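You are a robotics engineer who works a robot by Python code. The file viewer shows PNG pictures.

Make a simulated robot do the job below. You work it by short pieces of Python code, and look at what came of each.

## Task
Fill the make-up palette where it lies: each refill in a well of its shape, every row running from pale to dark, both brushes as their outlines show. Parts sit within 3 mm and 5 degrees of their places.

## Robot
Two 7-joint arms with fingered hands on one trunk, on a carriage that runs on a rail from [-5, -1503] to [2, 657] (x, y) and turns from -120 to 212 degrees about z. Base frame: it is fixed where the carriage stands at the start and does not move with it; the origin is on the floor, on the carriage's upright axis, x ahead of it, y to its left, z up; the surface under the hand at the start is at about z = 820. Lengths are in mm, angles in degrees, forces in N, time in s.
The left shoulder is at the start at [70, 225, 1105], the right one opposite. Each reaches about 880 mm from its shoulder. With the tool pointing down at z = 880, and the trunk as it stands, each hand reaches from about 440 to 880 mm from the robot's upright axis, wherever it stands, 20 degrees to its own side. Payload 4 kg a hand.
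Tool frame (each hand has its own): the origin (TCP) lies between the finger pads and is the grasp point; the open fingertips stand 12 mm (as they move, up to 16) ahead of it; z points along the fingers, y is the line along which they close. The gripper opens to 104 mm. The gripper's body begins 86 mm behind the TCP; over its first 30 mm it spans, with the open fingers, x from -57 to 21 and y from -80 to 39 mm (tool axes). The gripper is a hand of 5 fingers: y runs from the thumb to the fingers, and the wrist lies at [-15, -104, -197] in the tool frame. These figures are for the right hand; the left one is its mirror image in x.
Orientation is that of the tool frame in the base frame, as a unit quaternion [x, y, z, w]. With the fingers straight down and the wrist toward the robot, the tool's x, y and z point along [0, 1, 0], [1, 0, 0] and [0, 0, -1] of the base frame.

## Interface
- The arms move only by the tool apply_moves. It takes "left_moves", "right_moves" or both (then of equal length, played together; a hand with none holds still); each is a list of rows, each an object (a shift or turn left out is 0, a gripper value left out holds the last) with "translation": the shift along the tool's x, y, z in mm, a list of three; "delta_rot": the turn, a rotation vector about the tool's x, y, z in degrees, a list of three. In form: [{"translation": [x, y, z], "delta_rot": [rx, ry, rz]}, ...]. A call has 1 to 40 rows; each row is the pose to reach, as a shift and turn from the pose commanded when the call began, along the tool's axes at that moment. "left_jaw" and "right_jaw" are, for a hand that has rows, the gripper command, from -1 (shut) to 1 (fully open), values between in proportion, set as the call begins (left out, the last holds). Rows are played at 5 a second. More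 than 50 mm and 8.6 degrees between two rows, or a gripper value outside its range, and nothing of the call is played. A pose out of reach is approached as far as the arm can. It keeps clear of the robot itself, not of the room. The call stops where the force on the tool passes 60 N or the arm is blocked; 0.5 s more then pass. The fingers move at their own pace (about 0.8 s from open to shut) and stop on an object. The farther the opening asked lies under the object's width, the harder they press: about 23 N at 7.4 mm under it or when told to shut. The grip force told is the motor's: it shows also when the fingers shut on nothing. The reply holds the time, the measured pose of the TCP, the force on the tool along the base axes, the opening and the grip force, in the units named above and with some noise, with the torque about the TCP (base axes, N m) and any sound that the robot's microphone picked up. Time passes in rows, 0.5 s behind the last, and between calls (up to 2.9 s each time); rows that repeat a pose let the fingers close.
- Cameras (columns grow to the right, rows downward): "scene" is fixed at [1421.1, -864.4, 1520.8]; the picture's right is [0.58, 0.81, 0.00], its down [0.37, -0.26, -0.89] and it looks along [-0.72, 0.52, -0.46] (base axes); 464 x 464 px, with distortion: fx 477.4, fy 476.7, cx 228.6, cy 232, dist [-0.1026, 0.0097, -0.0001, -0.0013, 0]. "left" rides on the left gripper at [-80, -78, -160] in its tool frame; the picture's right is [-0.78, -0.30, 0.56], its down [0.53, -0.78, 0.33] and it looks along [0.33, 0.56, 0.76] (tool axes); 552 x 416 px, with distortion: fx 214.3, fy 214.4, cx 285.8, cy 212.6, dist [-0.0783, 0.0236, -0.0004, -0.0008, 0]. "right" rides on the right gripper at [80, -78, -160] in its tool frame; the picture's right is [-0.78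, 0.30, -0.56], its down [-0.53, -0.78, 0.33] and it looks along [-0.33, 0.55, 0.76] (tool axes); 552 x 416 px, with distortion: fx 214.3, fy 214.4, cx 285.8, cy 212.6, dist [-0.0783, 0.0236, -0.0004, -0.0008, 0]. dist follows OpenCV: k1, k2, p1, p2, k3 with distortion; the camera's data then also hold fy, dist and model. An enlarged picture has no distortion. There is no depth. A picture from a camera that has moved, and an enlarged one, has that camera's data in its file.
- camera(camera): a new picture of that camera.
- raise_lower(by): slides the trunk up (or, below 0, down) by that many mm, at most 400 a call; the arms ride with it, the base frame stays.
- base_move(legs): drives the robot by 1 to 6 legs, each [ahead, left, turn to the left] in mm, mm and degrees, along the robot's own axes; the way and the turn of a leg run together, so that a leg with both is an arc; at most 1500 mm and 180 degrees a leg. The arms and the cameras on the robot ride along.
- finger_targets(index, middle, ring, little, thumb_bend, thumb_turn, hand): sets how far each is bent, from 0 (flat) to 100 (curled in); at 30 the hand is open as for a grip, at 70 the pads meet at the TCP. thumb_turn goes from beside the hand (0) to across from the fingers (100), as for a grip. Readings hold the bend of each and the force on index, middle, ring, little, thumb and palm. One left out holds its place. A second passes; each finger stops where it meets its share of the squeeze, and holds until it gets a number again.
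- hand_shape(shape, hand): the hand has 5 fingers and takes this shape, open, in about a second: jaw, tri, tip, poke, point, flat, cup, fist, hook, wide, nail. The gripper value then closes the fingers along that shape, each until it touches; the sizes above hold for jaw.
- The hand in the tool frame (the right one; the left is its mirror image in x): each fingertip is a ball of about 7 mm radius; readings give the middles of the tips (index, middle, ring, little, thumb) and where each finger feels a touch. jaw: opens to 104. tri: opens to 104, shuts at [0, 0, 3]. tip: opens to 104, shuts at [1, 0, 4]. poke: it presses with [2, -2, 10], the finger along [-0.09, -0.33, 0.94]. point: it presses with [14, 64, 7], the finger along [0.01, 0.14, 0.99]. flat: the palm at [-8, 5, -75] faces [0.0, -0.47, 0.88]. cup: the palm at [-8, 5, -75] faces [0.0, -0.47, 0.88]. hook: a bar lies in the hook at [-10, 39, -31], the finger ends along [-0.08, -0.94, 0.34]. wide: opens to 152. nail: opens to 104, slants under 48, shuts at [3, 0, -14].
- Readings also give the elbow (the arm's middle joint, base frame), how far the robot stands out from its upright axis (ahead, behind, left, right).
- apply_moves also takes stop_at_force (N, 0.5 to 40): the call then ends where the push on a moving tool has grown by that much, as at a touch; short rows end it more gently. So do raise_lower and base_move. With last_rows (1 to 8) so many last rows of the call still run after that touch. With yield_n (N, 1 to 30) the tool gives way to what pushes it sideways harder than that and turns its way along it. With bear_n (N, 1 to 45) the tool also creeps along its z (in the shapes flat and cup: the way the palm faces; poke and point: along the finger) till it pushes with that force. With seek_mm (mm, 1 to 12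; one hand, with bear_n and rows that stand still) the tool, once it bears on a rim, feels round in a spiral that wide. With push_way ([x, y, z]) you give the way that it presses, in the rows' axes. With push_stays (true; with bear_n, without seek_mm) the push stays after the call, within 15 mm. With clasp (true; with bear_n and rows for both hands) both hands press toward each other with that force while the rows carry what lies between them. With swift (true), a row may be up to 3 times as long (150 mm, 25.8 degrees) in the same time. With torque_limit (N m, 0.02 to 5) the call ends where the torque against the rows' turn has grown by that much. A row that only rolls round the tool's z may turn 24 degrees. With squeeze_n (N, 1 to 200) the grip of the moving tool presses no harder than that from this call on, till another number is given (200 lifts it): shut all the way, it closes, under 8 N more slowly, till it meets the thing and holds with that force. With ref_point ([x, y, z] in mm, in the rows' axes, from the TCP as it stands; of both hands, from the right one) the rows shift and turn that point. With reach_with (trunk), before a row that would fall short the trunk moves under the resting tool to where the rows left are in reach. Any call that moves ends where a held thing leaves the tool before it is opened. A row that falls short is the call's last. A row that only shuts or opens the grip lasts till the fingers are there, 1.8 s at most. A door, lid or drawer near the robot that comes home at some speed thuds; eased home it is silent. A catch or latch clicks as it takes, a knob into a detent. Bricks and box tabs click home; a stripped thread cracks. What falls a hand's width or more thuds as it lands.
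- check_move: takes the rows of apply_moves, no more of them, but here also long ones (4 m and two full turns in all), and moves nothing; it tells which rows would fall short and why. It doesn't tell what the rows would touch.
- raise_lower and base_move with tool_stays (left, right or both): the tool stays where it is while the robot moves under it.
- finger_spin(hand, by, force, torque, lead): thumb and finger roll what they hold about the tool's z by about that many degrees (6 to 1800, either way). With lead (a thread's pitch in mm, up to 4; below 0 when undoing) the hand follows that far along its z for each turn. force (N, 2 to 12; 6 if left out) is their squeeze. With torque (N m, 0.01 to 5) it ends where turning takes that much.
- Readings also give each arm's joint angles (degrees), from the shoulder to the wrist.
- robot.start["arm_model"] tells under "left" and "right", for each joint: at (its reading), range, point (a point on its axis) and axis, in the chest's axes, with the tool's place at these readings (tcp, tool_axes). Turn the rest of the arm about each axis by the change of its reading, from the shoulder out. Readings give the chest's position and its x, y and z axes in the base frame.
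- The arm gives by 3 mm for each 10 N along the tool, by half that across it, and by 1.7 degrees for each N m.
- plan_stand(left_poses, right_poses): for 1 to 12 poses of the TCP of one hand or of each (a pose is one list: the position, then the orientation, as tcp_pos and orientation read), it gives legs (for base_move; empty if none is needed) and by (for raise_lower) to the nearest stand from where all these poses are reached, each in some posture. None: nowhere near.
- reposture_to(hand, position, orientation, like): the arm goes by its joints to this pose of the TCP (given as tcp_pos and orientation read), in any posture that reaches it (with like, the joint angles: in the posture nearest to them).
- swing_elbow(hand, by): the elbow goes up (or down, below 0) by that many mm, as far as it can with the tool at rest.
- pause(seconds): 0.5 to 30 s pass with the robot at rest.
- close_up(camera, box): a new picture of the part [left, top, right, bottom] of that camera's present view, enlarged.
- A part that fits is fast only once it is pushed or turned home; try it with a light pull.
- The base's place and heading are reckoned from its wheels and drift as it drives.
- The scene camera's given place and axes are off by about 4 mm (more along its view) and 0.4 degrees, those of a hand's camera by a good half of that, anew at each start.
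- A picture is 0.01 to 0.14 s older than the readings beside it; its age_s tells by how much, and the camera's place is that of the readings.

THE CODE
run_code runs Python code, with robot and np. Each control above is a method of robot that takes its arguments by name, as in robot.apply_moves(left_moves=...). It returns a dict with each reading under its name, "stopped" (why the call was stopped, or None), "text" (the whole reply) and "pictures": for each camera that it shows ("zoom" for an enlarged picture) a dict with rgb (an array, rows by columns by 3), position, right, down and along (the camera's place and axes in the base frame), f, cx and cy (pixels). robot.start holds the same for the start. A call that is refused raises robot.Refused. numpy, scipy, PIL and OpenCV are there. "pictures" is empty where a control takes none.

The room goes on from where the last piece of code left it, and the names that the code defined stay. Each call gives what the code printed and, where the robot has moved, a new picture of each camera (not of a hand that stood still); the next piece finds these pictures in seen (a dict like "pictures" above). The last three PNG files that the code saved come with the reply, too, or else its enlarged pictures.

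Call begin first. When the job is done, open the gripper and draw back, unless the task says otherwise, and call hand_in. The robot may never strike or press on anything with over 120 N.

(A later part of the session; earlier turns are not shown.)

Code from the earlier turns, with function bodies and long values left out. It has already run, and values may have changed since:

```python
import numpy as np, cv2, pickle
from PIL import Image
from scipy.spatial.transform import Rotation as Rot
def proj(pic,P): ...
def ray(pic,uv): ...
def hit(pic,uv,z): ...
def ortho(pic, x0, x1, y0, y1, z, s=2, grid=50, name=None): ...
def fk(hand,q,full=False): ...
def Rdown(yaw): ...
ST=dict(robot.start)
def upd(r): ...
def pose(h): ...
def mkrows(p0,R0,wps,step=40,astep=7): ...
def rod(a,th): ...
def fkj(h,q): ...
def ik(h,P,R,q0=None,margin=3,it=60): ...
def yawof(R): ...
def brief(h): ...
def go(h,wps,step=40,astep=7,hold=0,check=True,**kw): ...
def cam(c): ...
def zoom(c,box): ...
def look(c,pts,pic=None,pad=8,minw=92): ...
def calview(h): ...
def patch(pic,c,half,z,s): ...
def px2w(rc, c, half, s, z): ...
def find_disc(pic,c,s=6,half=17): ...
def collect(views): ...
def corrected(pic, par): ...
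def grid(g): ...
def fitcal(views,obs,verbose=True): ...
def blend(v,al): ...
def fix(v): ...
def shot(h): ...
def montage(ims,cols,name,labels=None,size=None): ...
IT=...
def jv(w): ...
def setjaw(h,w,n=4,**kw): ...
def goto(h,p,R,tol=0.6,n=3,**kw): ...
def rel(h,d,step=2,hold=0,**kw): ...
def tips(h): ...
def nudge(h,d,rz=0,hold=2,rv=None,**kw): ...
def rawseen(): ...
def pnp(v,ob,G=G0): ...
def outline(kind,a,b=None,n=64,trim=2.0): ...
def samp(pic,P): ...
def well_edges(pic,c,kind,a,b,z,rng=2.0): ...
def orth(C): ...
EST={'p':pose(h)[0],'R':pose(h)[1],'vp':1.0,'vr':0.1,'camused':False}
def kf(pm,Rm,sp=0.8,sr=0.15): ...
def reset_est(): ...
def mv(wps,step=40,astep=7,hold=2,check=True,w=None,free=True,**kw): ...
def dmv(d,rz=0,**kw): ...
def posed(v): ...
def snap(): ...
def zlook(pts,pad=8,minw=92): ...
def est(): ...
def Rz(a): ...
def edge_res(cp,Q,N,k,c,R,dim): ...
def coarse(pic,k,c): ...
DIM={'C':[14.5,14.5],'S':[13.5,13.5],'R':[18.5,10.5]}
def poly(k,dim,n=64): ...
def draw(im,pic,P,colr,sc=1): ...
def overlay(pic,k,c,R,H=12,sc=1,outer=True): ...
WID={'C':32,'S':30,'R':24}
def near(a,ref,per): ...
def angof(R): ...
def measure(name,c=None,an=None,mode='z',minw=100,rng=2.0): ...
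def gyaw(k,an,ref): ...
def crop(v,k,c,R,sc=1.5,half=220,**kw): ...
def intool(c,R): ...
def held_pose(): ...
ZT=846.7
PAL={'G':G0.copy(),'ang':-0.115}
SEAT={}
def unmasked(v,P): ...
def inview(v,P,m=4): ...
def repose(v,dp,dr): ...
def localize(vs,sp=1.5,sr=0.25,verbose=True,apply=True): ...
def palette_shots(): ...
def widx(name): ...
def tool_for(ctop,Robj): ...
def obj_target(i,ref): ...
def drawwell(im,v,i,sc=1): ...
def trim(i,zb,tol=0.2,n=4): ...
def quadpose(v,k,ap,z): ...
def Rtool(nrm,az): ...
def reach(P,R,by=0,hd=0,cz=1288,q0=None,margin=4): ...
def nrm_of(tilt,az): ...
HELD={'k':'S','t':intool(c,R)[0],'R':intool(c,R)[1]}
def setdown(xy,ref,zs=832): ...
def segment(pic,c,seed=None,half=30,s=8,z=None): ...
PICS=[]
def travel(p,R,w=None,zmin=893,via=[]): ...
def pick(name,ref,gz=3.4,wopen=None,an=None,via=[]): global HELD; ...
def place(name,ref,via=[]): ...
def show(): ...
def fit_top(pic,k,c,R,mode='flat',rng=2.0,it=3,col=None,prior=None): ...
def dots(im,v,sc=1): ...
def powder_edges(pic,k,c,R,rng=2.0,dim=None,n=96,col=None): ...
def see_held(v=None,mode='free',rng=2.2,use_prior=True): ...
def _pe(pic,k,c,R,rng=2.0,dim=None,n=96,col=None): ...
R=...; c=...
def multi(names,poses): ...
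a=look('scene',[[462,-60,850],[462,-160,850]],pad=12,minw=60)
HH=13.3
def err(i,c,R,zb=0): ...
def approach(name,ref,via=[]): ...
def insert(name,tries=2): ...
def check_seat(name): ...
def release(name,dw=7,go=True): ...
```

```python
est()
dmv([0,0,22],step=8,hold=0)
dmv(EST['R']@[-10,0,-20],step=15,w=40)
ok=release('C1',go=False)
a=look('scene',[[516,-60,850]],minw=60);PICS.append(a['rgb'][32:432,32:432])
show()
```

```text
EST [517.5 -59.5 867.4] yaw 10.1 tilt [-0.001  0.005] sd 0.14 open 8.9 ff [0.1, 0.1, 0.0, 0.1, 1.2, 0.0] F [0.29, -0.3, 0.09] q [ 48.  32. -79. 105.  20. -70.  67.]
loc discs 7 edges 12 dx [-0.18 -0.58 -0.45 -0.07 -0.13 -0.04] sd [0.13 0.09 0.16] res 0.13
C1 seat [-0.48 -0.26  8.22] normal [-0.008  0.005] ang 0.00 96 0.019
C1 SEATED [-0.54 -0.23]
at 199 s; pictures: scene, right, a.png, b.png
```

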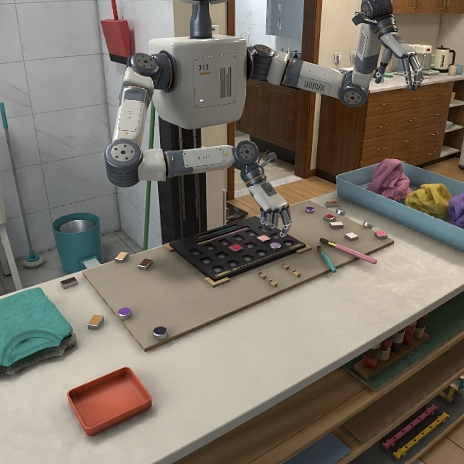

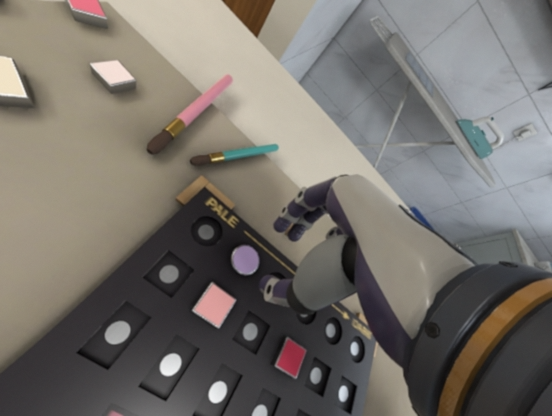

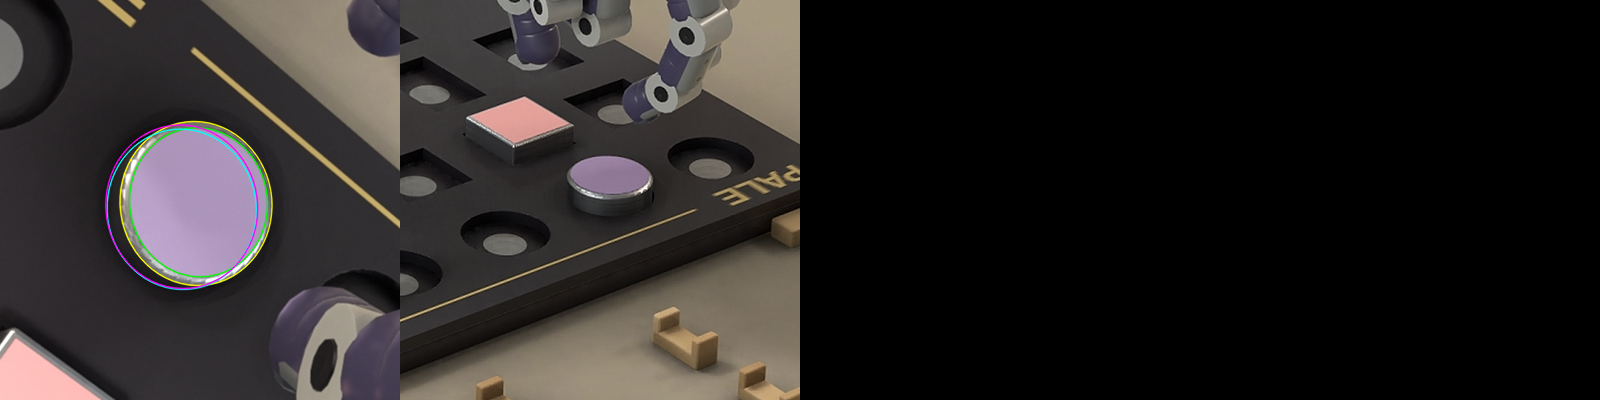

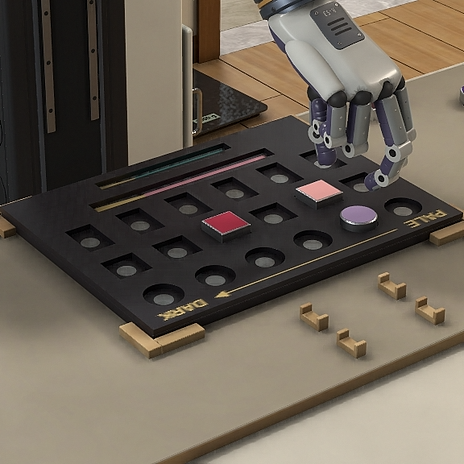

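```python
def pick(name,ref,gz=1.6,wopen=None,an=None,via=[]):
    global HELD
    k=name[0];c=np.array(IT[name],float);wopen=wopen or WID[k]+13
    R0=Rdown(ref)
    if an is None:
        travel(c+[0,0,58]+R0@[-6,6,0],R0,w=wopen+10,via=via)
        v=zlook([c],minw=110);c,an,wh,col=coarse(v,k,c);print(name,'coarse',c.round(1),round(an,1),np.round(wh,1))
        assert abs(wh[0]-2*DIM[k][0])<3.5 and abs(wh[1]-2*DIM[k][1])<3.5
        c,R,n,e=fit_top(v,k,c,Rz(an),'free');print('  fit',c.round(1),R[:2,2].round(3),n,'%.3f'%e)
        assert n>60 and e<0.08 and np.hypot(*R[:2,2])<0.08
        c,R,n,e=fit_top(v,k,c,Rz(angof(R)),'z');an=angof(R)
    yaw=gyaw(k,an,ref);Rg=Rdown(yaw)
    mv([(c+[0,0,35],Rg),(c+[0,0,17],Rg)],step=15,w=wopen)
    v,c,R,n,e=measure(name,c,an,'z',minw=100,rng=2.5);print('  near',c.round(1),'%.1f'%angof(R),n,'%.3f'%e)
    assert n>60 and e<0.08 and abs(c[2]-IT[name][2])<3
    Rg=Rdown(gyaw(k,angof(R),ref))
    r=mv([(c+[0,0,gz]+Rg@[0,0.6,0],Rg)],step=2.5,stop_at_force=4,check=False)
    stopped=bool(r['stopped'])
    v,c,R,n,e=measure(name,c,angof(R),'z',minw=100,rng=2.8);t=intool(c,R)[0];print('  down',t.round(2),n,'%.3f'%e)
    assert t[2]<3.5
    d=t-np.array([0,-0.6,gz])
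    if stopped: d[2]=min(d[2],-0.7)
    if abs(d[2])>0.5 or np.hypot(*d[:2])>1.0: dmv(EST['R']@d)
    r=mv([(EST['p'],None)],hold=6,check=False,right_jaw=-1,squeeze_n=5)
    print('  grip',r['right_opening'],r['right_finger forces'])
    assert abs(r['right_opening']-WID[k]+4)<5 and r['right_finger forces'][4]>2
    HELD={'k':k,'t':intool(c,R)[0],'R':intool(c,R)[1]}
    dmv([0,0,5],step=3)
    v,c,R=see_held(rng=2.8,use_prior=False)
    PICS.append(crop(v,k,c,R,1,200))
    assert HELD['t'][2]<3.5
    dmv([0,0,20],step=8,hold=0)
IT['C3'][2]=844.4;IT['C5'][2]=844.4
try:
    pick('C3',10);place('C3',10)
finally: show()
```

```text
C3 coarse [ 543.7 -540.3  844.4] 0 [27.8 27.8]
  fit [ 543.8 -540.4  844.2] [-0.01   0.004] 96 0.018
  near [ 543.9 -540.5  844.2] 0.0 96 0.026
  down [-0.51 -0.74  1.34] 96 0.032
  grip 24.2 [3.1, 2.4, 0.0, 0.1, 5.2, 0.0]
  held [-0.84 -1.78  2.1 ] normal [0.001 0.013] ang -0.01 81 0.015
loc discs 7 edges 18 dx [ 0.59 -0.12  0.94  0.03 -0.07  0.  ] sd [0.08 0.05 0.11] res 0.14
  held [-0.84 -1.66  2.38] normal [0.001 0.016] ang -0.10 81 0.019
loc discs 7 edges 13 dx [ 0.56  0.03  0.45  0.15 -0.15 -0.01] sd [0.04 0.04 0.11] res 0.12
  held [-0.87 -1.65  2.43] normal [-0.001  0.009] ang -0.11 81 0.016
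  err [ 0.63 -0.02  0.9 ] da 0.00
  held [-0.87 -1.64  2.45] normal [-0.003  0.008] ang -0.11 81 0.024
  err [-0.87 -0.01 -0.03] da 0.00
  held [-0.88 -1.63  2.46] normal [-0.002  0.009] ang -0.10 81 0.016
  err [0.56 0.13 0.69] da 0.00
STOPPED stopped in row 9 (right hand): the force on the tool changed by as much as was asked; the commanded pose now l
  held [-0.91 -1.71  2.35] normal [0.002 0.002] ang -0.12 81 0.021
  in [ 0.21 -0.06 -2.61] da 0.00 [0.5, -0.23, 0.3] [4.0, 2.4, 0.0, 0.0, 5.3, 0.0]
loc discs 9 edges 18 dx [-0.54  0.26  0.04 -0.03 -0.05 -0.03] sd [0.09 0.05 0.1 ] res 0.13
C3 seat [-0.05 -0.27  7.25] normal [-0.01   0.003] ang 0.00 96 0.015
C3 SEATED [-0.51  0.03]
at 224 s; pictures: scene, right, a.png, b.png
```

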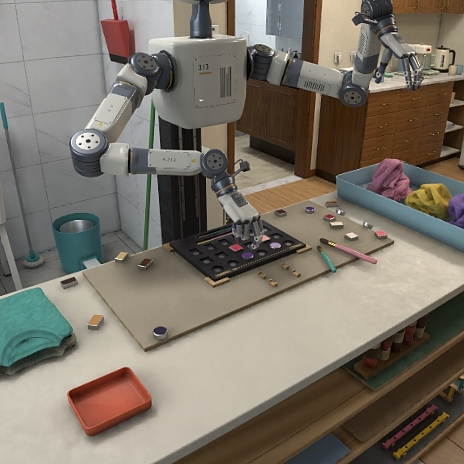

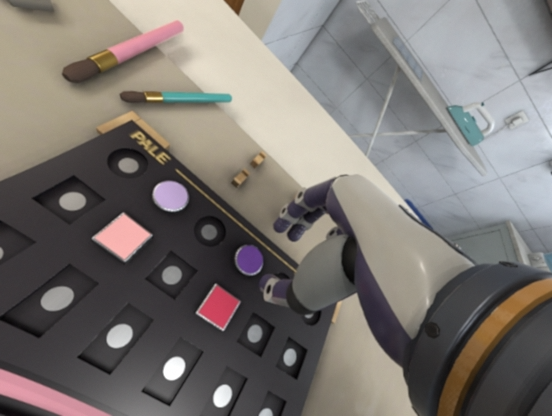

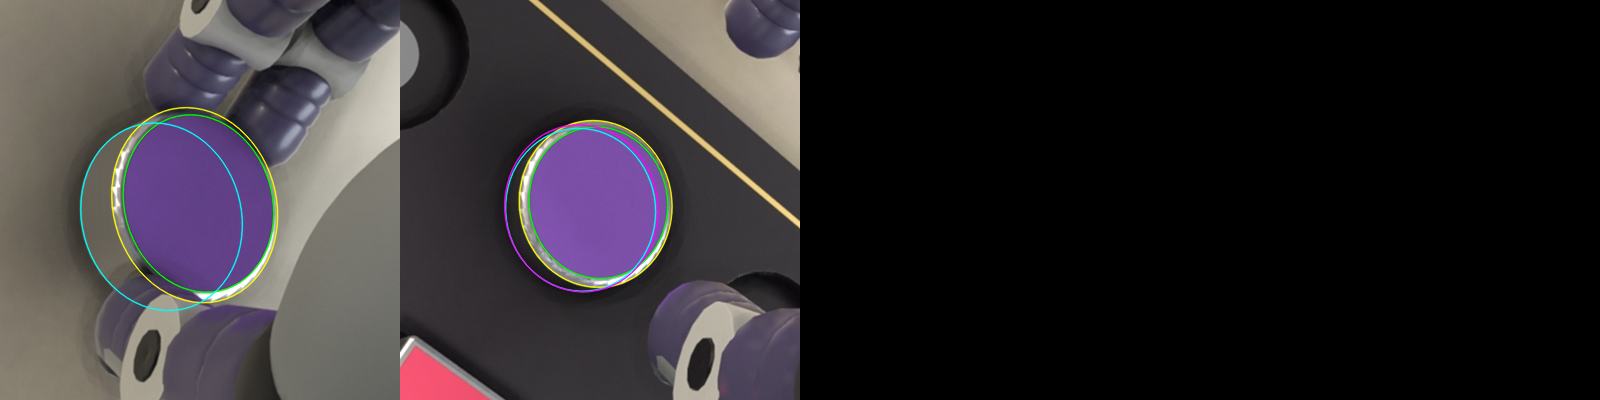

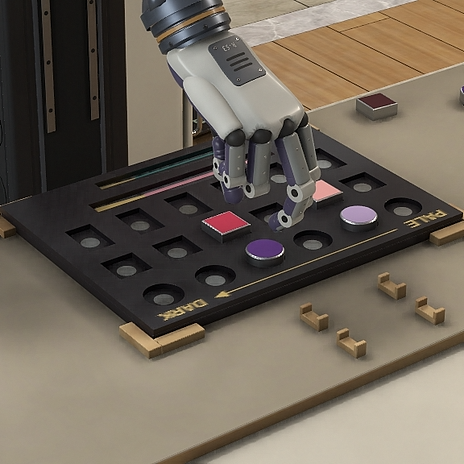

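```python
try:
    pick('C5',0);place('C5',0)
finally: show()
```

```text
C5 coarse [ 654.3 -506.2  844.4] 0 [28.2 28. ]
  fit [ 653.7 -505.5  846.5] [ 0.005 -0.006] 82 0.037
  near [ 654.3 -506.2  845.4] 0.0 86 0.043
  down [-0.6  -0.38  1.9 ] 96 0.027
  grip 23.7 [2.7, 1.6, 0.1, 0.0, 4.8, 0.0]
  held [-0.88 -1.47  1.74] normal [0.014 0.002] ang -0.03 76 0.023
loc discs 6 edges 13 dx [-0.57  0.02  0.23 -0.02 -0.08  0.04] sd [0.09 0.08 0.16] res 0.09
  held [-1.18 -2.14  1.74] normal [-0.013 -0.004] ang 0.28 78 0.020
loc discs 4 edges 12 dx [ 0.13  0.32  0.6  -0.02 -0.11 -0.02] sd [0.06 0.05 0.16] res 0.09
  held [-0.72 -1.63  2.14] normal [-0.011  0.006] ang 0.28 77 0.018
  err [0.84 0.92 0.69] da 0.00
  held [-0.78 -1.53  2.27] normal [-0.013  0.009] ang 0.28 79 0.020
  err [0.36 0.15 0.54] da 0.00
STOPPED stopped in row 8 (right hand): the force on the tool changed by as much as was asked; the commanded pose now l
  held [-1.16 -1.62  2.06] normal [-0.003  0.009] ang 0.29 76 0.023
  in [ 0.1  -0.92 -2.39] da 0.00 [-0.05, 0.05, 0.76] [4.2, 2.1, 0.0, 0.0, 5.3, 0.0]
loc discs 6 edges 12 dx [-0.32  0.21  0.09 -0.02  0.01 -0.  ] sd [0.12 0.1  0.19] res 0.07
C5 seat [-0.09 -0.77  7.81] normal [-0.008 -0.003] ang -0.00 95 0.024
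C5 SEATED [-0.29 -0.59]
at 247 s; pictures: scene, right, a.png, b.png
```

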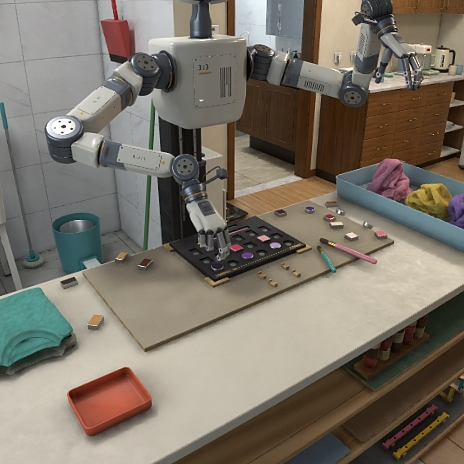

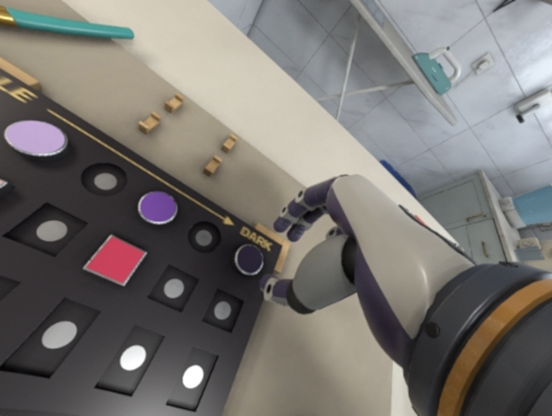

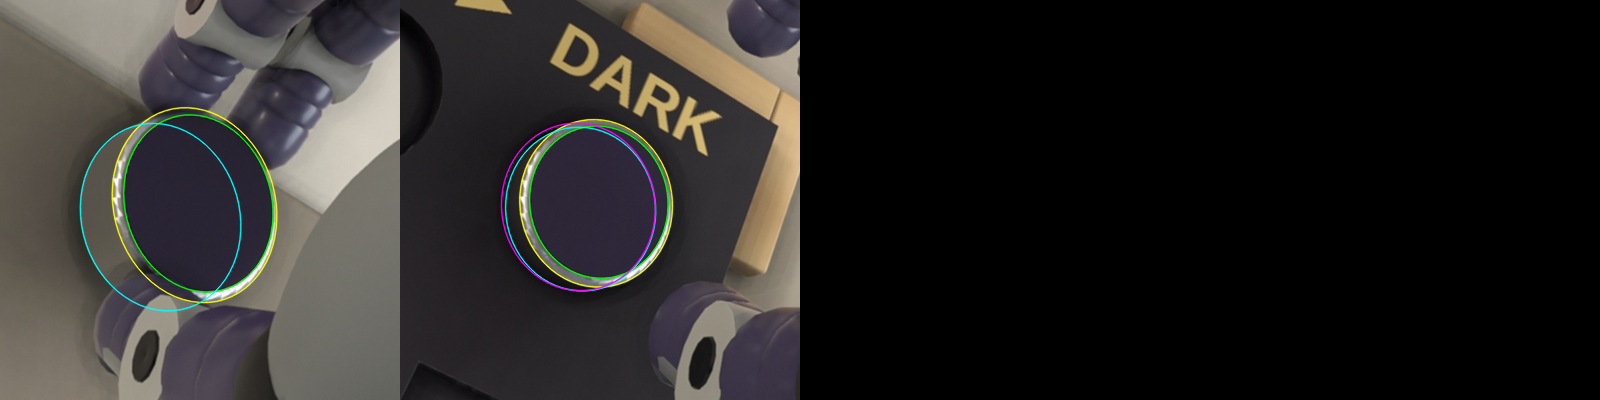

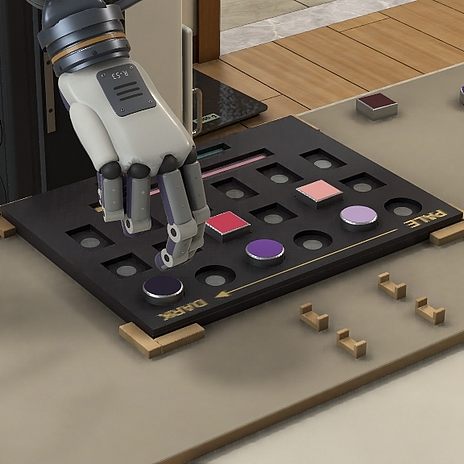

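```python
T={'S0':([590,183,846],[-3,87]),'S2':([635,268,846],[-27,63]),'S4':([457,225,846],[2,92]),'S5':([335,118,846],[-3,87]),'C4':([373,216,846],[0,45]),'R0':([508,205,846],[-30,150]),'R3':([363,330,834],[-27,153]),
 'wS0':([462,-10,860],[0]),'wS2':([462,-110,860],[0]),'wS5':([462,-260,860],[0]),'wC4':([516,-210,860],[0,30]),'wR0':([406,-10,860],[90,-90]),'wR3':([406,-160,860],[90,-90]),'pink':([364,-135,860],[0]),'teal':([332,-135,860],[0]),'pb':([640,108,846],[-82,98]),'tb':([640,20,846],[-115,65])}
for by in (150,230,300,380):
    o=[]
    for nm,(p,ys) in T.items():
        o.append(nm+':'+','.join('%d'%max(reach(np.array(p)+[0,0,dz],Rdown(y),by,0,1288,margin=6)[1] for dz in (0,50)) for y in ys))
    print(by,' '.join(o))
    o=[]
    for nm,p,tl in (('C0',[562,296,840],40),('C2',[436,302,840],28)):
        for az in (0,180):
            o.append(round(reach(np.array(p)+nrm_of(tl,90)*20,Rtool(nrm_of(tl,90),az),by,0,1288,margin=6)[1]))
    print('   tilted',o)
```

```text
150 S0:0,0 S2:8,0 S4:0,0 S5:0,0 C4:0,0 R0:0,0 R3:9,0 wS0:0 wS2:0 wS5:0 wC4:0,0 wR0:0,43 wR3:0,0 pink:1 teal:22 pb:0,0 tb:13,0
   tilted [101, 242, 36, 106]
230 S0:0,0 S2:0,0 S4:0,0 S5:1,0 C4:0,0 R0:0,0 R3:0,0 wS0:0 wS2:0 wS5:0 wC4:0,0 wR0:0,15 wR3:0,0 pink:0 teal:0 pb:0,0 tb:0,0
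   tilted [20, 179, 0, 38]
300 S0:0,0 S2:0,0 S4:0,0 S5:19,0 C4:0,0 R0:0,0 R3:0,0 wS0:0 wS2:0 wS5:0 wC4:0,0 wR0:0,0 wR3:0,0 pink:0 teal:0 pb:0,0 tb:0,0
   tilted [0, 123, 0, 0]
380 S0:0,0 S2:0,0 S4:0,0 S5:17,0 C4:0,0 R0:0,0 R3:0,0 wS0:0 wS2:0 wS5:0 wC4:0,0 wR0:0,0 wR3:0,0 pink:0 teal:0 pb:0,2 tb:0,0
   tilted [0, 65, 0, 0]
at 247 s; pictures: none, as the robot has not moved
```

```python
mv([(EST['p']+[0,0,40],None),((510,-480,960),Rdown(20))]);est()
r=upd(robot.base_move(legs=[[0,320,0]]));print(r['stopped'],r['robot x, y, heading'],r['chest position'],r['chest axes']);reset_est();est()
mv([((510,-200,930),Rdown(15))]);est()
V=localize(palette_shots(),sp=5,sr=0.6,apply=False)
im=[]
for v in V:
    a=v['rgb'].copy()
    for j in range(18): drawwell(a,v,j)
    im.append(a)
montage(im,2,'a.png')
```

```text
EST [ 510.8 -479.   959.7] yaw 20.1 tilt [0.    0.005] sd 0.66 open 38.7 ff [0.0, 0.0, 0.0, 0.0, 0.0, 0.0] F [0.25, 0.19, 0.23] q [ 49.  84. -68.  93.  96. -36. -18.]
None [1.0, 319.6, -0.0] [1.7, 315.7, 1288.8] [[1.0, 0.0033, -0.0003], [-0.0033, 1.0, 0.0018], [0.0003, -0.0018, 1.0]]
EST [ 512.8 -160.6  958.1] yaw 20.2 tilt [0.    0.007] sd 0.80 open 38.7 ff [0.0, 0.1, 0.1, 0.0, 0.0, 0.0] F [0.25, 0.19, 0.23] q [ 49.  84. -68.  94.  96. -36. -18.]
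EST [ 510.5 -198.9  930.6] yaw 15.0 tilt [-0.002 -0.001] sd 0.58 open 38.7 ff [0.0, 0.0, 0.0, 0.0, 0.0, 0.0] F [0.26, -0.35, -0.28] q [ 46.  83. -69.  87.  98. -32. -19.]
loc discs 9 edges 19 dx [ 0.54  0.58  0.68 -0.05 -0.01  0.05] sd [0.15 0.08 0.12] res 0.13
at 253 s; pictures: scene, right, left, a.png
```

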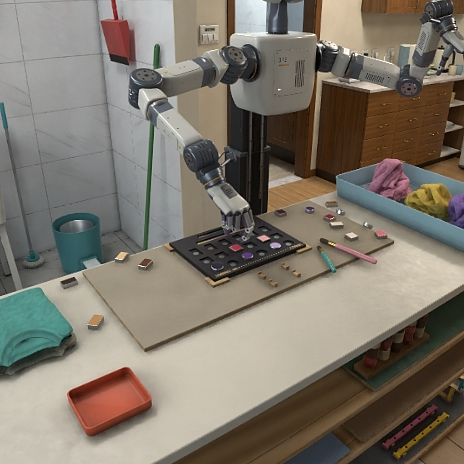

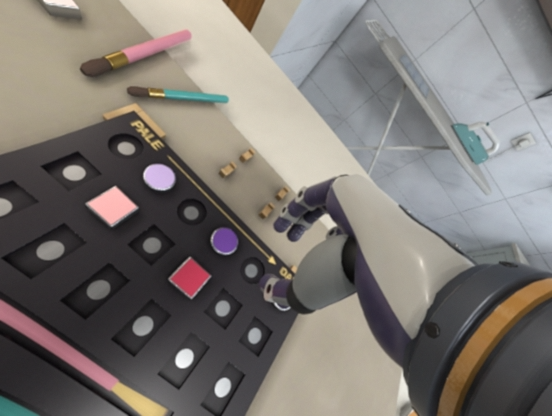

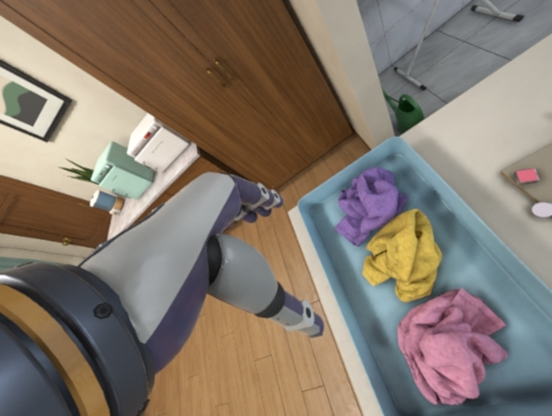

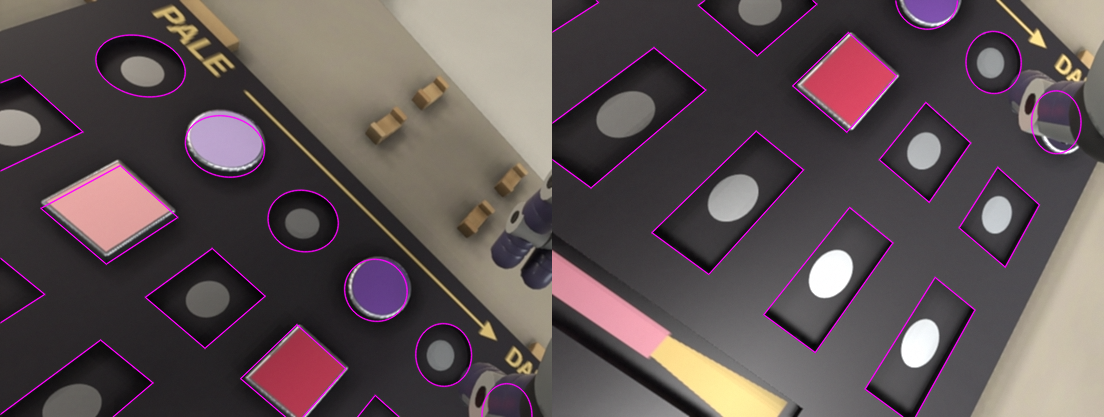

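```python
for k in ['S0','S2','S4','S5','C4','R0']: IT[k][2]=844.4
try:
    pick('S0',0);place('S0',0)
finally: show()
```

```text
S0 coarse [589.3 183.2 844.4] 83.0 [26.3 26.3]
  fit [588.8 183.7 845.9] [0.004 0.004] 96 0.015
  near [588.9 184.2 845.5] 83.0 96 0.028
  down [-0.63 -0.54  2.02] 96 0.034
  grip 26.6 [2.0, 2.5, 0.0, 0.0, 4.5, 0.0]
  held [-1.2  -2.21  3.21] normal [ 0.005 -0.018] ang 82.41 87 0.009
loc discs 2 edges 2 dx [ 0.12 -0.28  0.72  0.01 -0.02  0.04] sd [0.22 0.18 0.57] res 0.06
  held [-1.03 -2.24  3.36] normal [-0.002 -0.013] ang 89.59 87 0.011
loc discs 1 edges 2 dx [-0.82  0.25  0.04  0.01 -0.   -0.16] sd [0.09 0.28 0.48] res 0.10
  held [-0.99 -2.3   3.26] normal [-0.003 -0.015] ang 89.64 87 0.008
  err [-1.06  0.56  0.65] da -0.25
  held [-0.97 -2.31  3.23] normal [-0.003 -0.015] ang 89.63 87 0.009
  err [-0.25 -0.01  0.02] da -0.26
STOPPED stopped in row 10 (right hand): the force on the tool changed by as much as was asked; the commanded pose now 
  held [-0.72 -2.03  3.7 ] normal [0.001 0.001] ang 89.89 88 0.008
  in [ 0.31 -0.68 -3.99] da 0.01 [-0.22, 0.3, 0.06] [2.2, 2.5, 0.1, 0.1, 5.1, 0.0]
loc discs 2 edges 4 dx [ 0.17  0.61  0.41  0.09 -0.05 -0.  ] sd [0.22 0.16 0.35] res 0.15
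S0 seat [ 0.17 -0.34  8.95] normal [ 0.    -0.001] ang 0.09 70 0.005
S0 SEATED [ 0.39 -0.54]
at 276 s; pictures: scene, right, a.png, b.png
```

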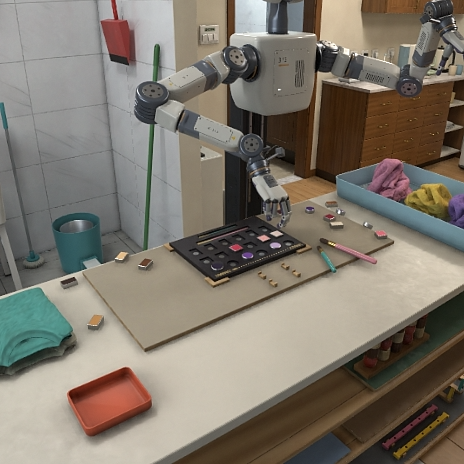

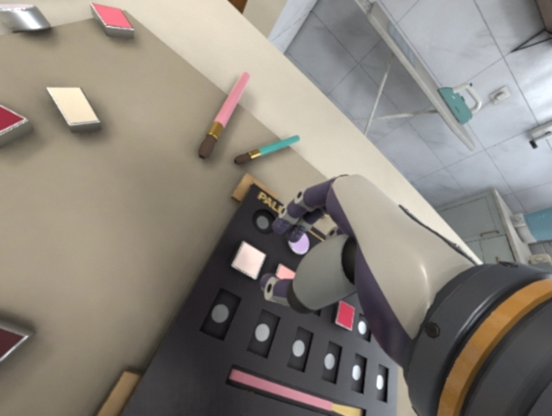

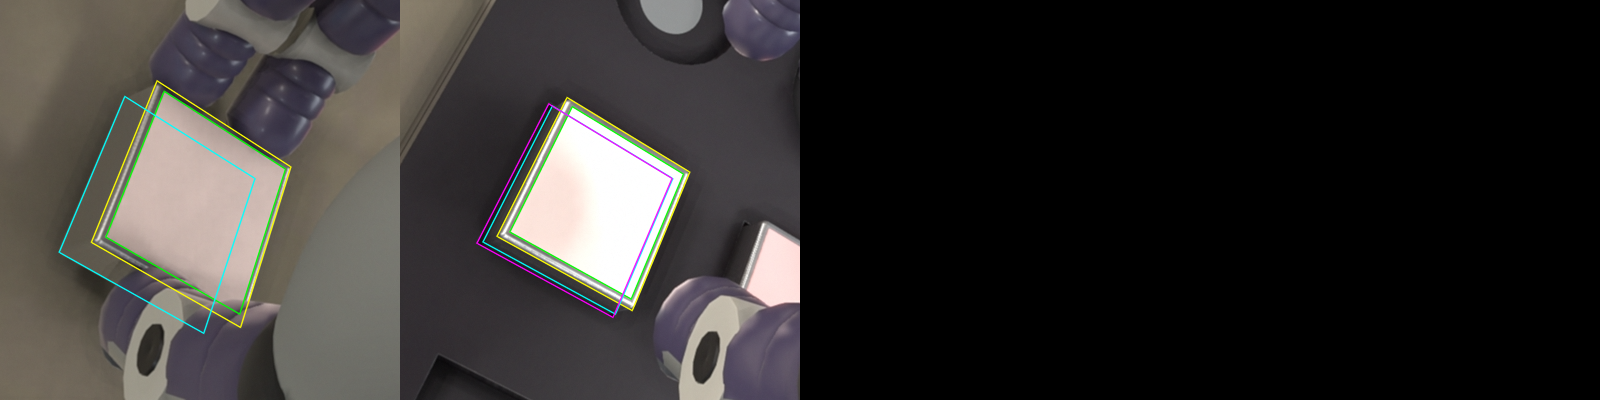

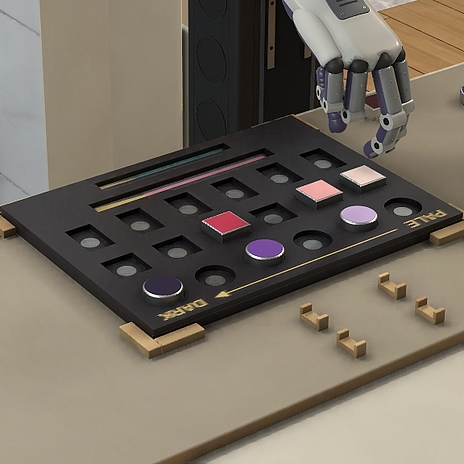

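```python
def palette_shots():
    s=snap()
    return [posed(zoom('right',b)) for b in ([60,110,290,283],[50,250,270,416],[215,280,395,416])]
try:
    pick('S2',-20);place('S2',0)
finally: show()
```

```text
S2 coarse [635.2 267.1 844.4] -26.8 [26.2 26.2]
  fit [634.9 267.7 845.7] [ 0.002 -0.001] 96 0.005
  near [634.4 267.3 845.3] -27.0 96 0.017
  down [-0.16 -0.02  1.1 ] 96 0.030
  grip 27.0 [2.3, 2.6, 0.0, 0.0, 4.6, 0.0]
  held [ 0.2  -2.73  2.02] normal [-0.019 -0.024] ang -27.53 89 0.011
loc discs 8 edges 15 dx [-0.64 -0.84 -0.25 -0.08 -0.03  0.08] sd [0.07 0.04 0.07] res 0.13
  held [ 0.45 -2.51  2.41] normal [ 0.008 -0.005] ang -1.49 89 0.009
loc discs 7 edges 14 dx [-0.62  0.09  0.34  0.    0.05  0.07] sd [0.03 0.03 0.06] res 0.13
  held [ 0.34 -2.52  2.24] normal [ 0.023 -0.004] ang 0.20 89 0.010
  err [-0.95  0.06  1.09] da 0.32
  held [ 0.34 -2.56  2.18] normal [ 0.025 -0.004] ang 0.22 89 0.007
  err [-0.13 -0.55  0.06] da 0.34
  held [ 0.26 -2.47  2.35] normal [ 0.024 -0.003] ang -0.28 88 0.009
  err [ 0.59  0.2  -0.08] da -0.16
STOPPED stopped in row 10 (right hand): the force on the tool changed by as much as was asked; the commanded pose now 
  held [ 0.5  -3.04  1.93] normal [ 0.002 -0.002] ang -0.25 89 0.009
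  in [-0.52  0.47 -2.54] da -0.14 [-0.05, -0.18, 1.0] [3.1, 2.2, 0.0, 0.1, 4.7, 0.0]
loc discs 8 edges 16 dx [ 0.12  0.14  0.02 -0.03 -0.04 -0.04] sd [0.08 0.04 0.06] res 0.15
S2 seat [-0.64  0.53  8.92] normal [0.001 0.003] ang -0.00 96 0.007
S2 SEATED [-0.44  0.34]
at 301 s; pictures: scene, right, a.png, b.png
```

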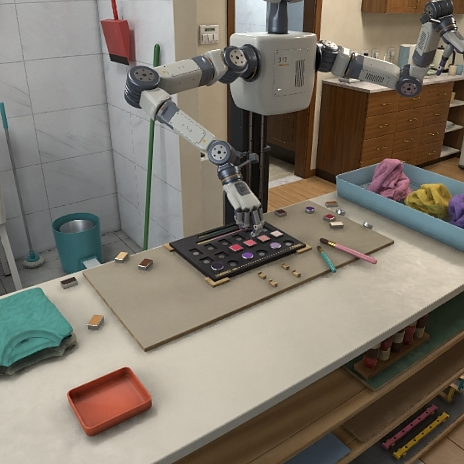

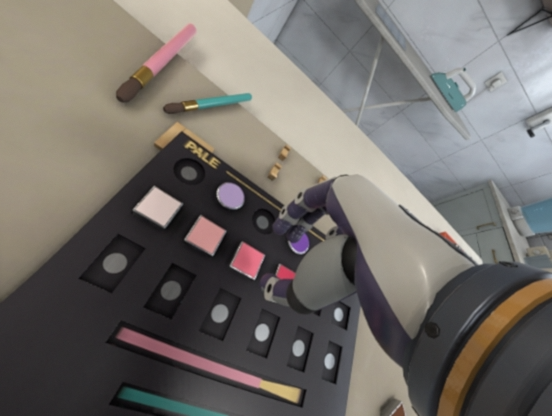

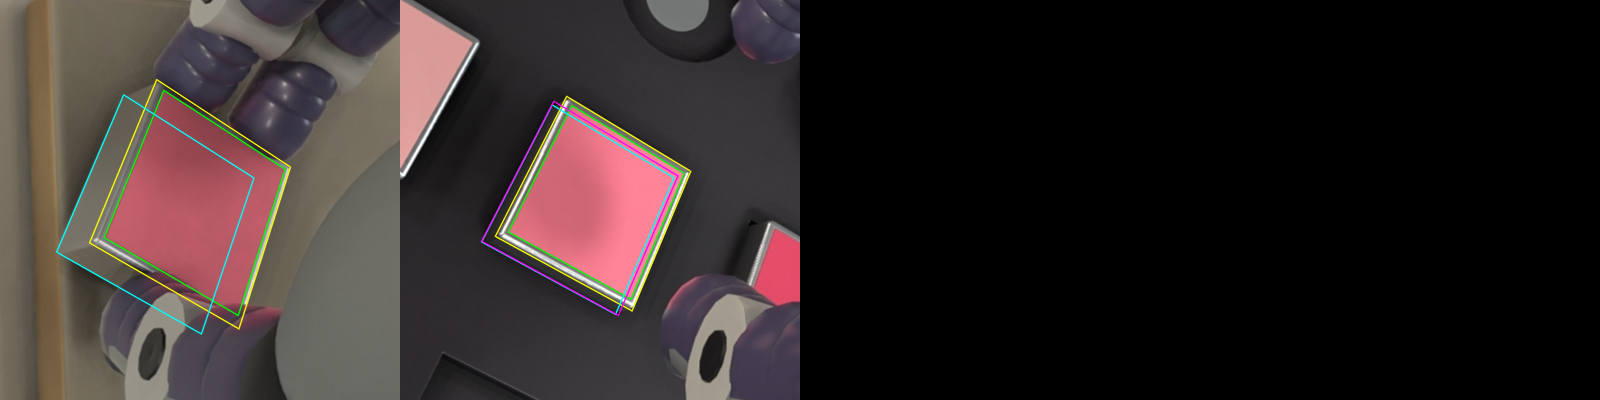

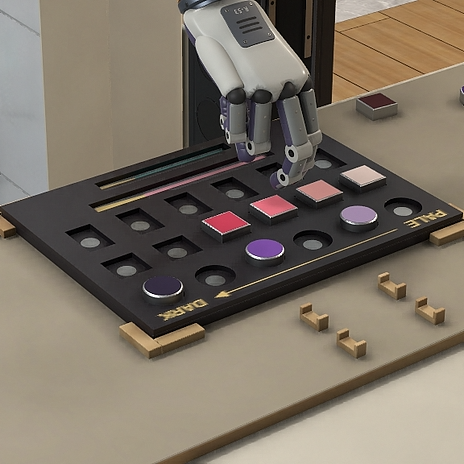

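```python
try:
    pick('S4',0,wopen=41);place('S4',0)
finally: show()
```

```text
S4 coarse [457.1 224.3 844.4] -87.2 [26.3 26.2]
  fit [457.  224.4 844.7] [0.004 0.003] 96 0.010
  near [457.7 223.8 845. ] -87.2 96 0.013
  down [ 0.28 -0.19  2.05] 96 0.014
  grip 25.5 [2.8, 2.4, 0.1, 0.0, 5.2, 0.0]
  held [ 0.64 -1.6   1.94] normal [ 0.017 -0.013] ang -86.61 91 0.009
loc discs 7 edges 17 dx [-0.06 -1.37  0.22 -0.04 -0.04 -0.05] sd [0.07 0.06 0.09] res 0.14
  held [ 0.42 -2.07  2.42] normal [-0.007 -0.007] ang -90.33 89 0.008
loc discs 7 edges 13 dx [-0.52  0.08  0.03  0.04 -0.11 -0.14] sd [0.04 0.04 0.07] res 0.11
  held [ 0.32 -1.97  2.63] normal [-0.008 -0.005] ang -90.29 88 0.007
  err [-0.43  0.12  0.24] da -0.17
STOPPED stopped in row 10 (right hand): the force on the tool changed by as much as was asked; the commanded pose now 
  held [ 0.18 -2.01  2.64] normal [-0.008 -0.002] ang -89.90 88 0.009
  in [ 0.44  0.1  -2.78] da 0.21 [-0.29, -0.25, 0.28] [2.5, 2.5, 0.0, 0.0, 5.8, 0.0]
loc discs 6 edges 16 dx [ 0.13 -0.13  0.38  0.01 -0.05  0.01] sd [0.09 0.08 0.1 ] res 0.14
S4 seat [0.66 0.04 7.64] normal [-0.     0.001] ang 0.02 96 0.007
S4 SEATED [0.41 0.28]
at 324 s; pictures: scene, right, a.png, b.png
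```

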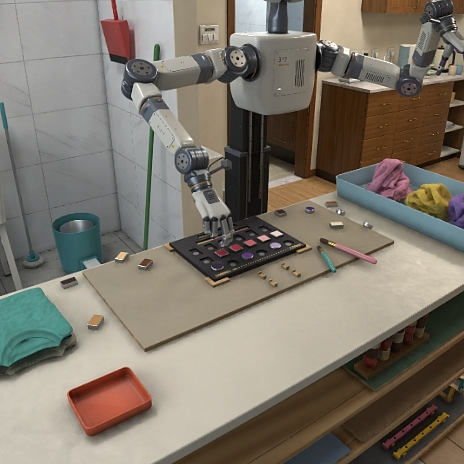

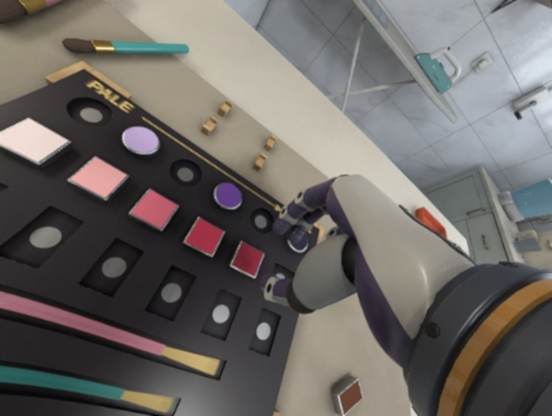

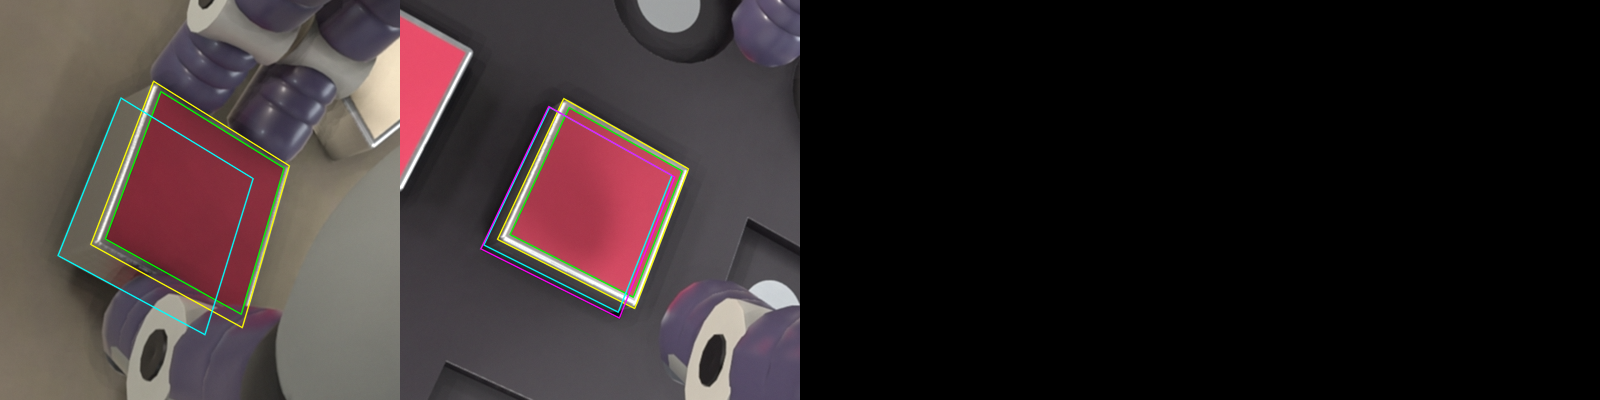

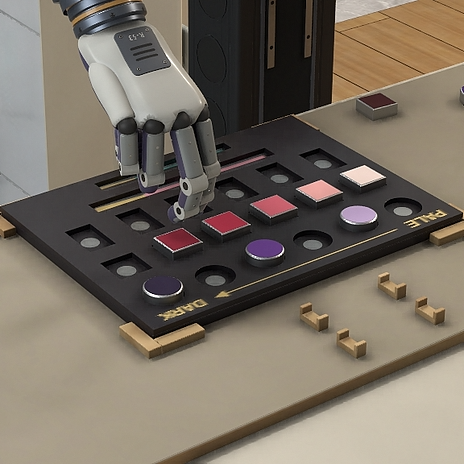

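```python
try:
    pick('S5',87,via=[((440,-20,905),Rdown(45))]);
    place('S5',0,via=[((430,-20,905),Rdown(45))])
finally: show()
```

```text
S5 coarse [336.1 118.  844.4] -5.2 [26.4 26.3]
  fit [336.6 118.4 843.2] [ 0.002 -0.001] 96 0.021
  near [335.9 117.9 845.2] -5.1 96 0.008
  down [-0.41 -0.5   1.06] 96 0.022
  grip 26.2 [2.4, 2.1, 0.0, 0.0, 4.4, 0.0]
  held [ 0.91 -1.67  0.73] normal [ 0.002 -0.005] ang -5.02 91 0.005
loc discs 7 edges 15 dx [-0.01 -0.47  0.33  0.06 -0.15  0.04] sd [0.07 0.06 0.12] res 0.11
  held [ 0.8  -1.09  1.65] normal [0.003 0.031] ang -90.40 91 0.013
loc discs 4 edges 12 dx [-0.51  0.2  -0.27  0.03  0.06  0.11] sd [0.05 0.04 0.11] res 0.11
  held [ 0.77 -1.1   1.73] normal [0.012 0.034] ang -89.88 91 0.014
  err [-0.75  0.02  0.03] da 0.23
  held [ 0.82 -1.15  1.63] normal [0.013 0.033] ang -89.89 91 0.015
  err [0.54 0.22 0.15] da 0.23
  held [ 0.85 -1.18  1.58] normal [0.013 0.031] ang -90.36 91 0.015
  err [0.6  0.38 0.16] da -0.24
STOPPED stopped in row 8 (right hand): the force on the tool changed by as much as was asked; the commanded pose now l
  held [ 1.14 -1.2   1.5 ] normal [0.02  0.032] ang -90.73 91 0.011
  in [-0.29  0.   -1.94] da -0.62 [0.44, -0.43, 0.53] [3.3, 2.1, 0.0, 0.0, 4.5, 0.1]
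loc discs 7 edges 15 dx [-0.03  0.39  0.04  0.05 -0.   -0.01] sd [0.09 0.08 0.13] res 0.12
S5 seat [ 0.19 -0.86  6.98] normal [-0. -0.] ang -0.39 96 0.010
S5 SEATED [-0.3  -0.39]
at 350 s; pictures: scene, right, a.png, b.png
```

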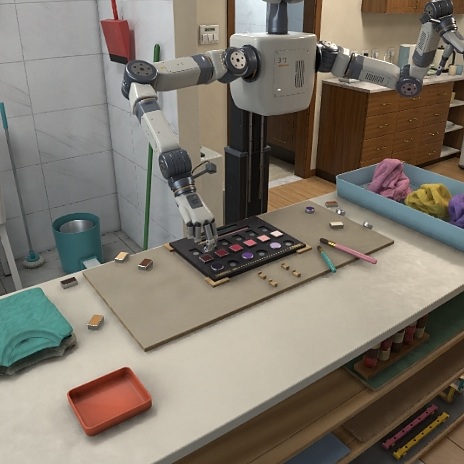

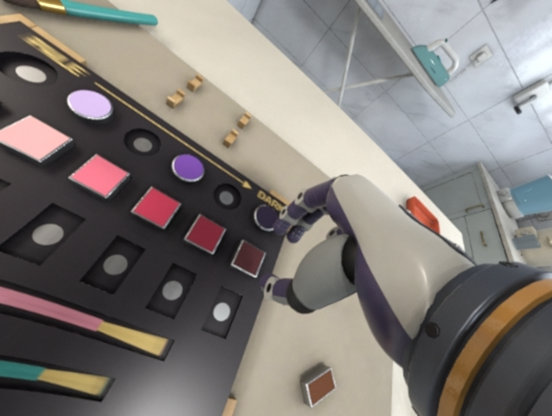

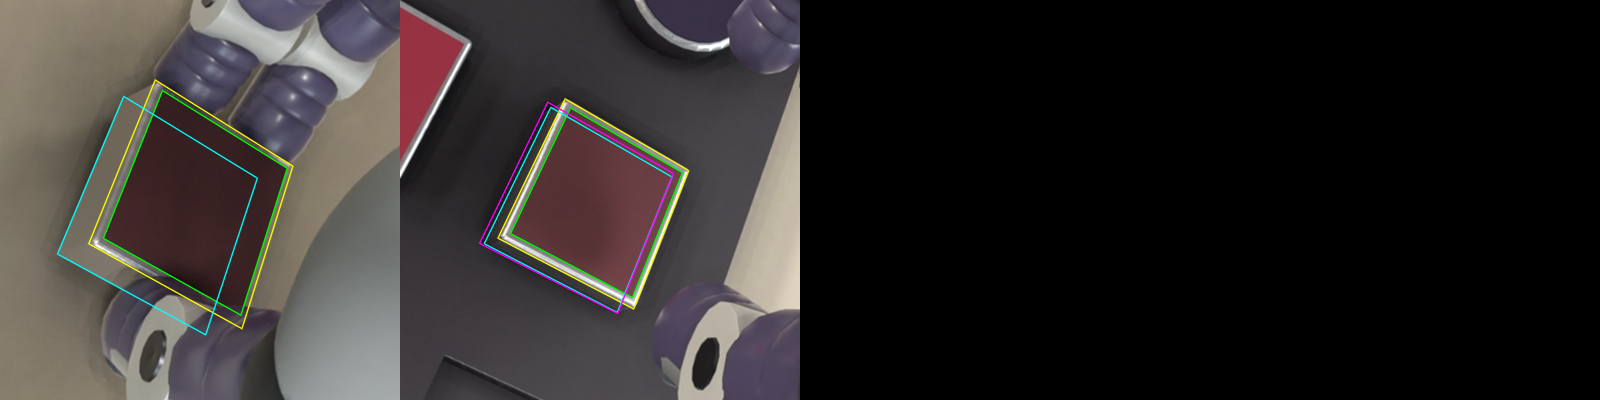

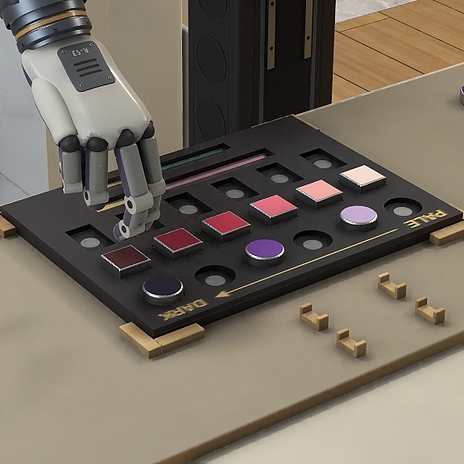

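```python
try:
    pick('C4',35,via=[((470,0,905),Rdown(20))]);
    place('C4',5,via=[((470,0,905),Rdown(20))])
finally: show()
```

```text
C4 coarse [374.  216.1 844.4] 0 [28.1 27.9]
  fit [374.3 216.1 843.7] [-0.015  0.006] 96 0.018
  near [373.5 215.7 844.2] 0.0 96 0.033
  down [-0.02 -1.18  1.23] 96 0.033
  grip 24.2 [2.4, 2.0, 0.0, 0.1, 4.2, 0.0]
  held [-0.44  0.01  2.29] normal [-0.007  0.03 ] ang 0.03 81 0.023
loc discs 3 edges 18 dx [-0.27  0.11  0.85 -0.06 -0.27  0.01] sd [0.09 0.07 0.16] res 0.15
  held [-0.21 -0.75  2.03] normal [-0.01   0.028] ang -29.63 79 0.022
loc discs 3 edges 18 dx [ 0.33  0.3  -0.26 -0.06 -0.02 -0.01] sd [0.04 0.04 0.13] res 0.14
  held [-0.19 -0.55  2.17] normal [-0.002  0.024] ang -29.60 82 0.023
  err [ 0.63  0.18 -0.02] da 0.00
  held [-0.08 -0.69  1.95] normal [-0.001  0.02 ] ang -29.59 81 0.022
  err [0.47 0.54 0.32] da 0.00
  held [-0.2  -0.55  2.17] normal [-0.002  0.022] ang -29.61 82 0.023
  err [ 0.11 -0.43  0.05] da 0.00
STOPPED stopped in row 9 (right hand): the force on the tool changed by as much as was asked; the commanded pose now l
  held [-0.79 -0.28  2.1 ] normal [0.012 0.015] ang -29.60 81 0.021
  in [-0.02 -0.65 -2.08] da 0.00 [0.28, -0.15, 0.39] [2.7, 2.4, 0.0, 0.0, 4.4, 0.0]
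loc discs 5 edges 18 dx [-0.18  0.14  0.11 -0.07 -0.1  -0.01] sd [0.11 0.08 0.17] res 0.14
C4 seat [ 0.11 -0.74  7.1 ] normal [-0.009  0.004] ang 0.00 96 0.016
C4 SEATED [-0.38 -0.37]
at 375 s; pictures: scene, right, a.png, b.png
```

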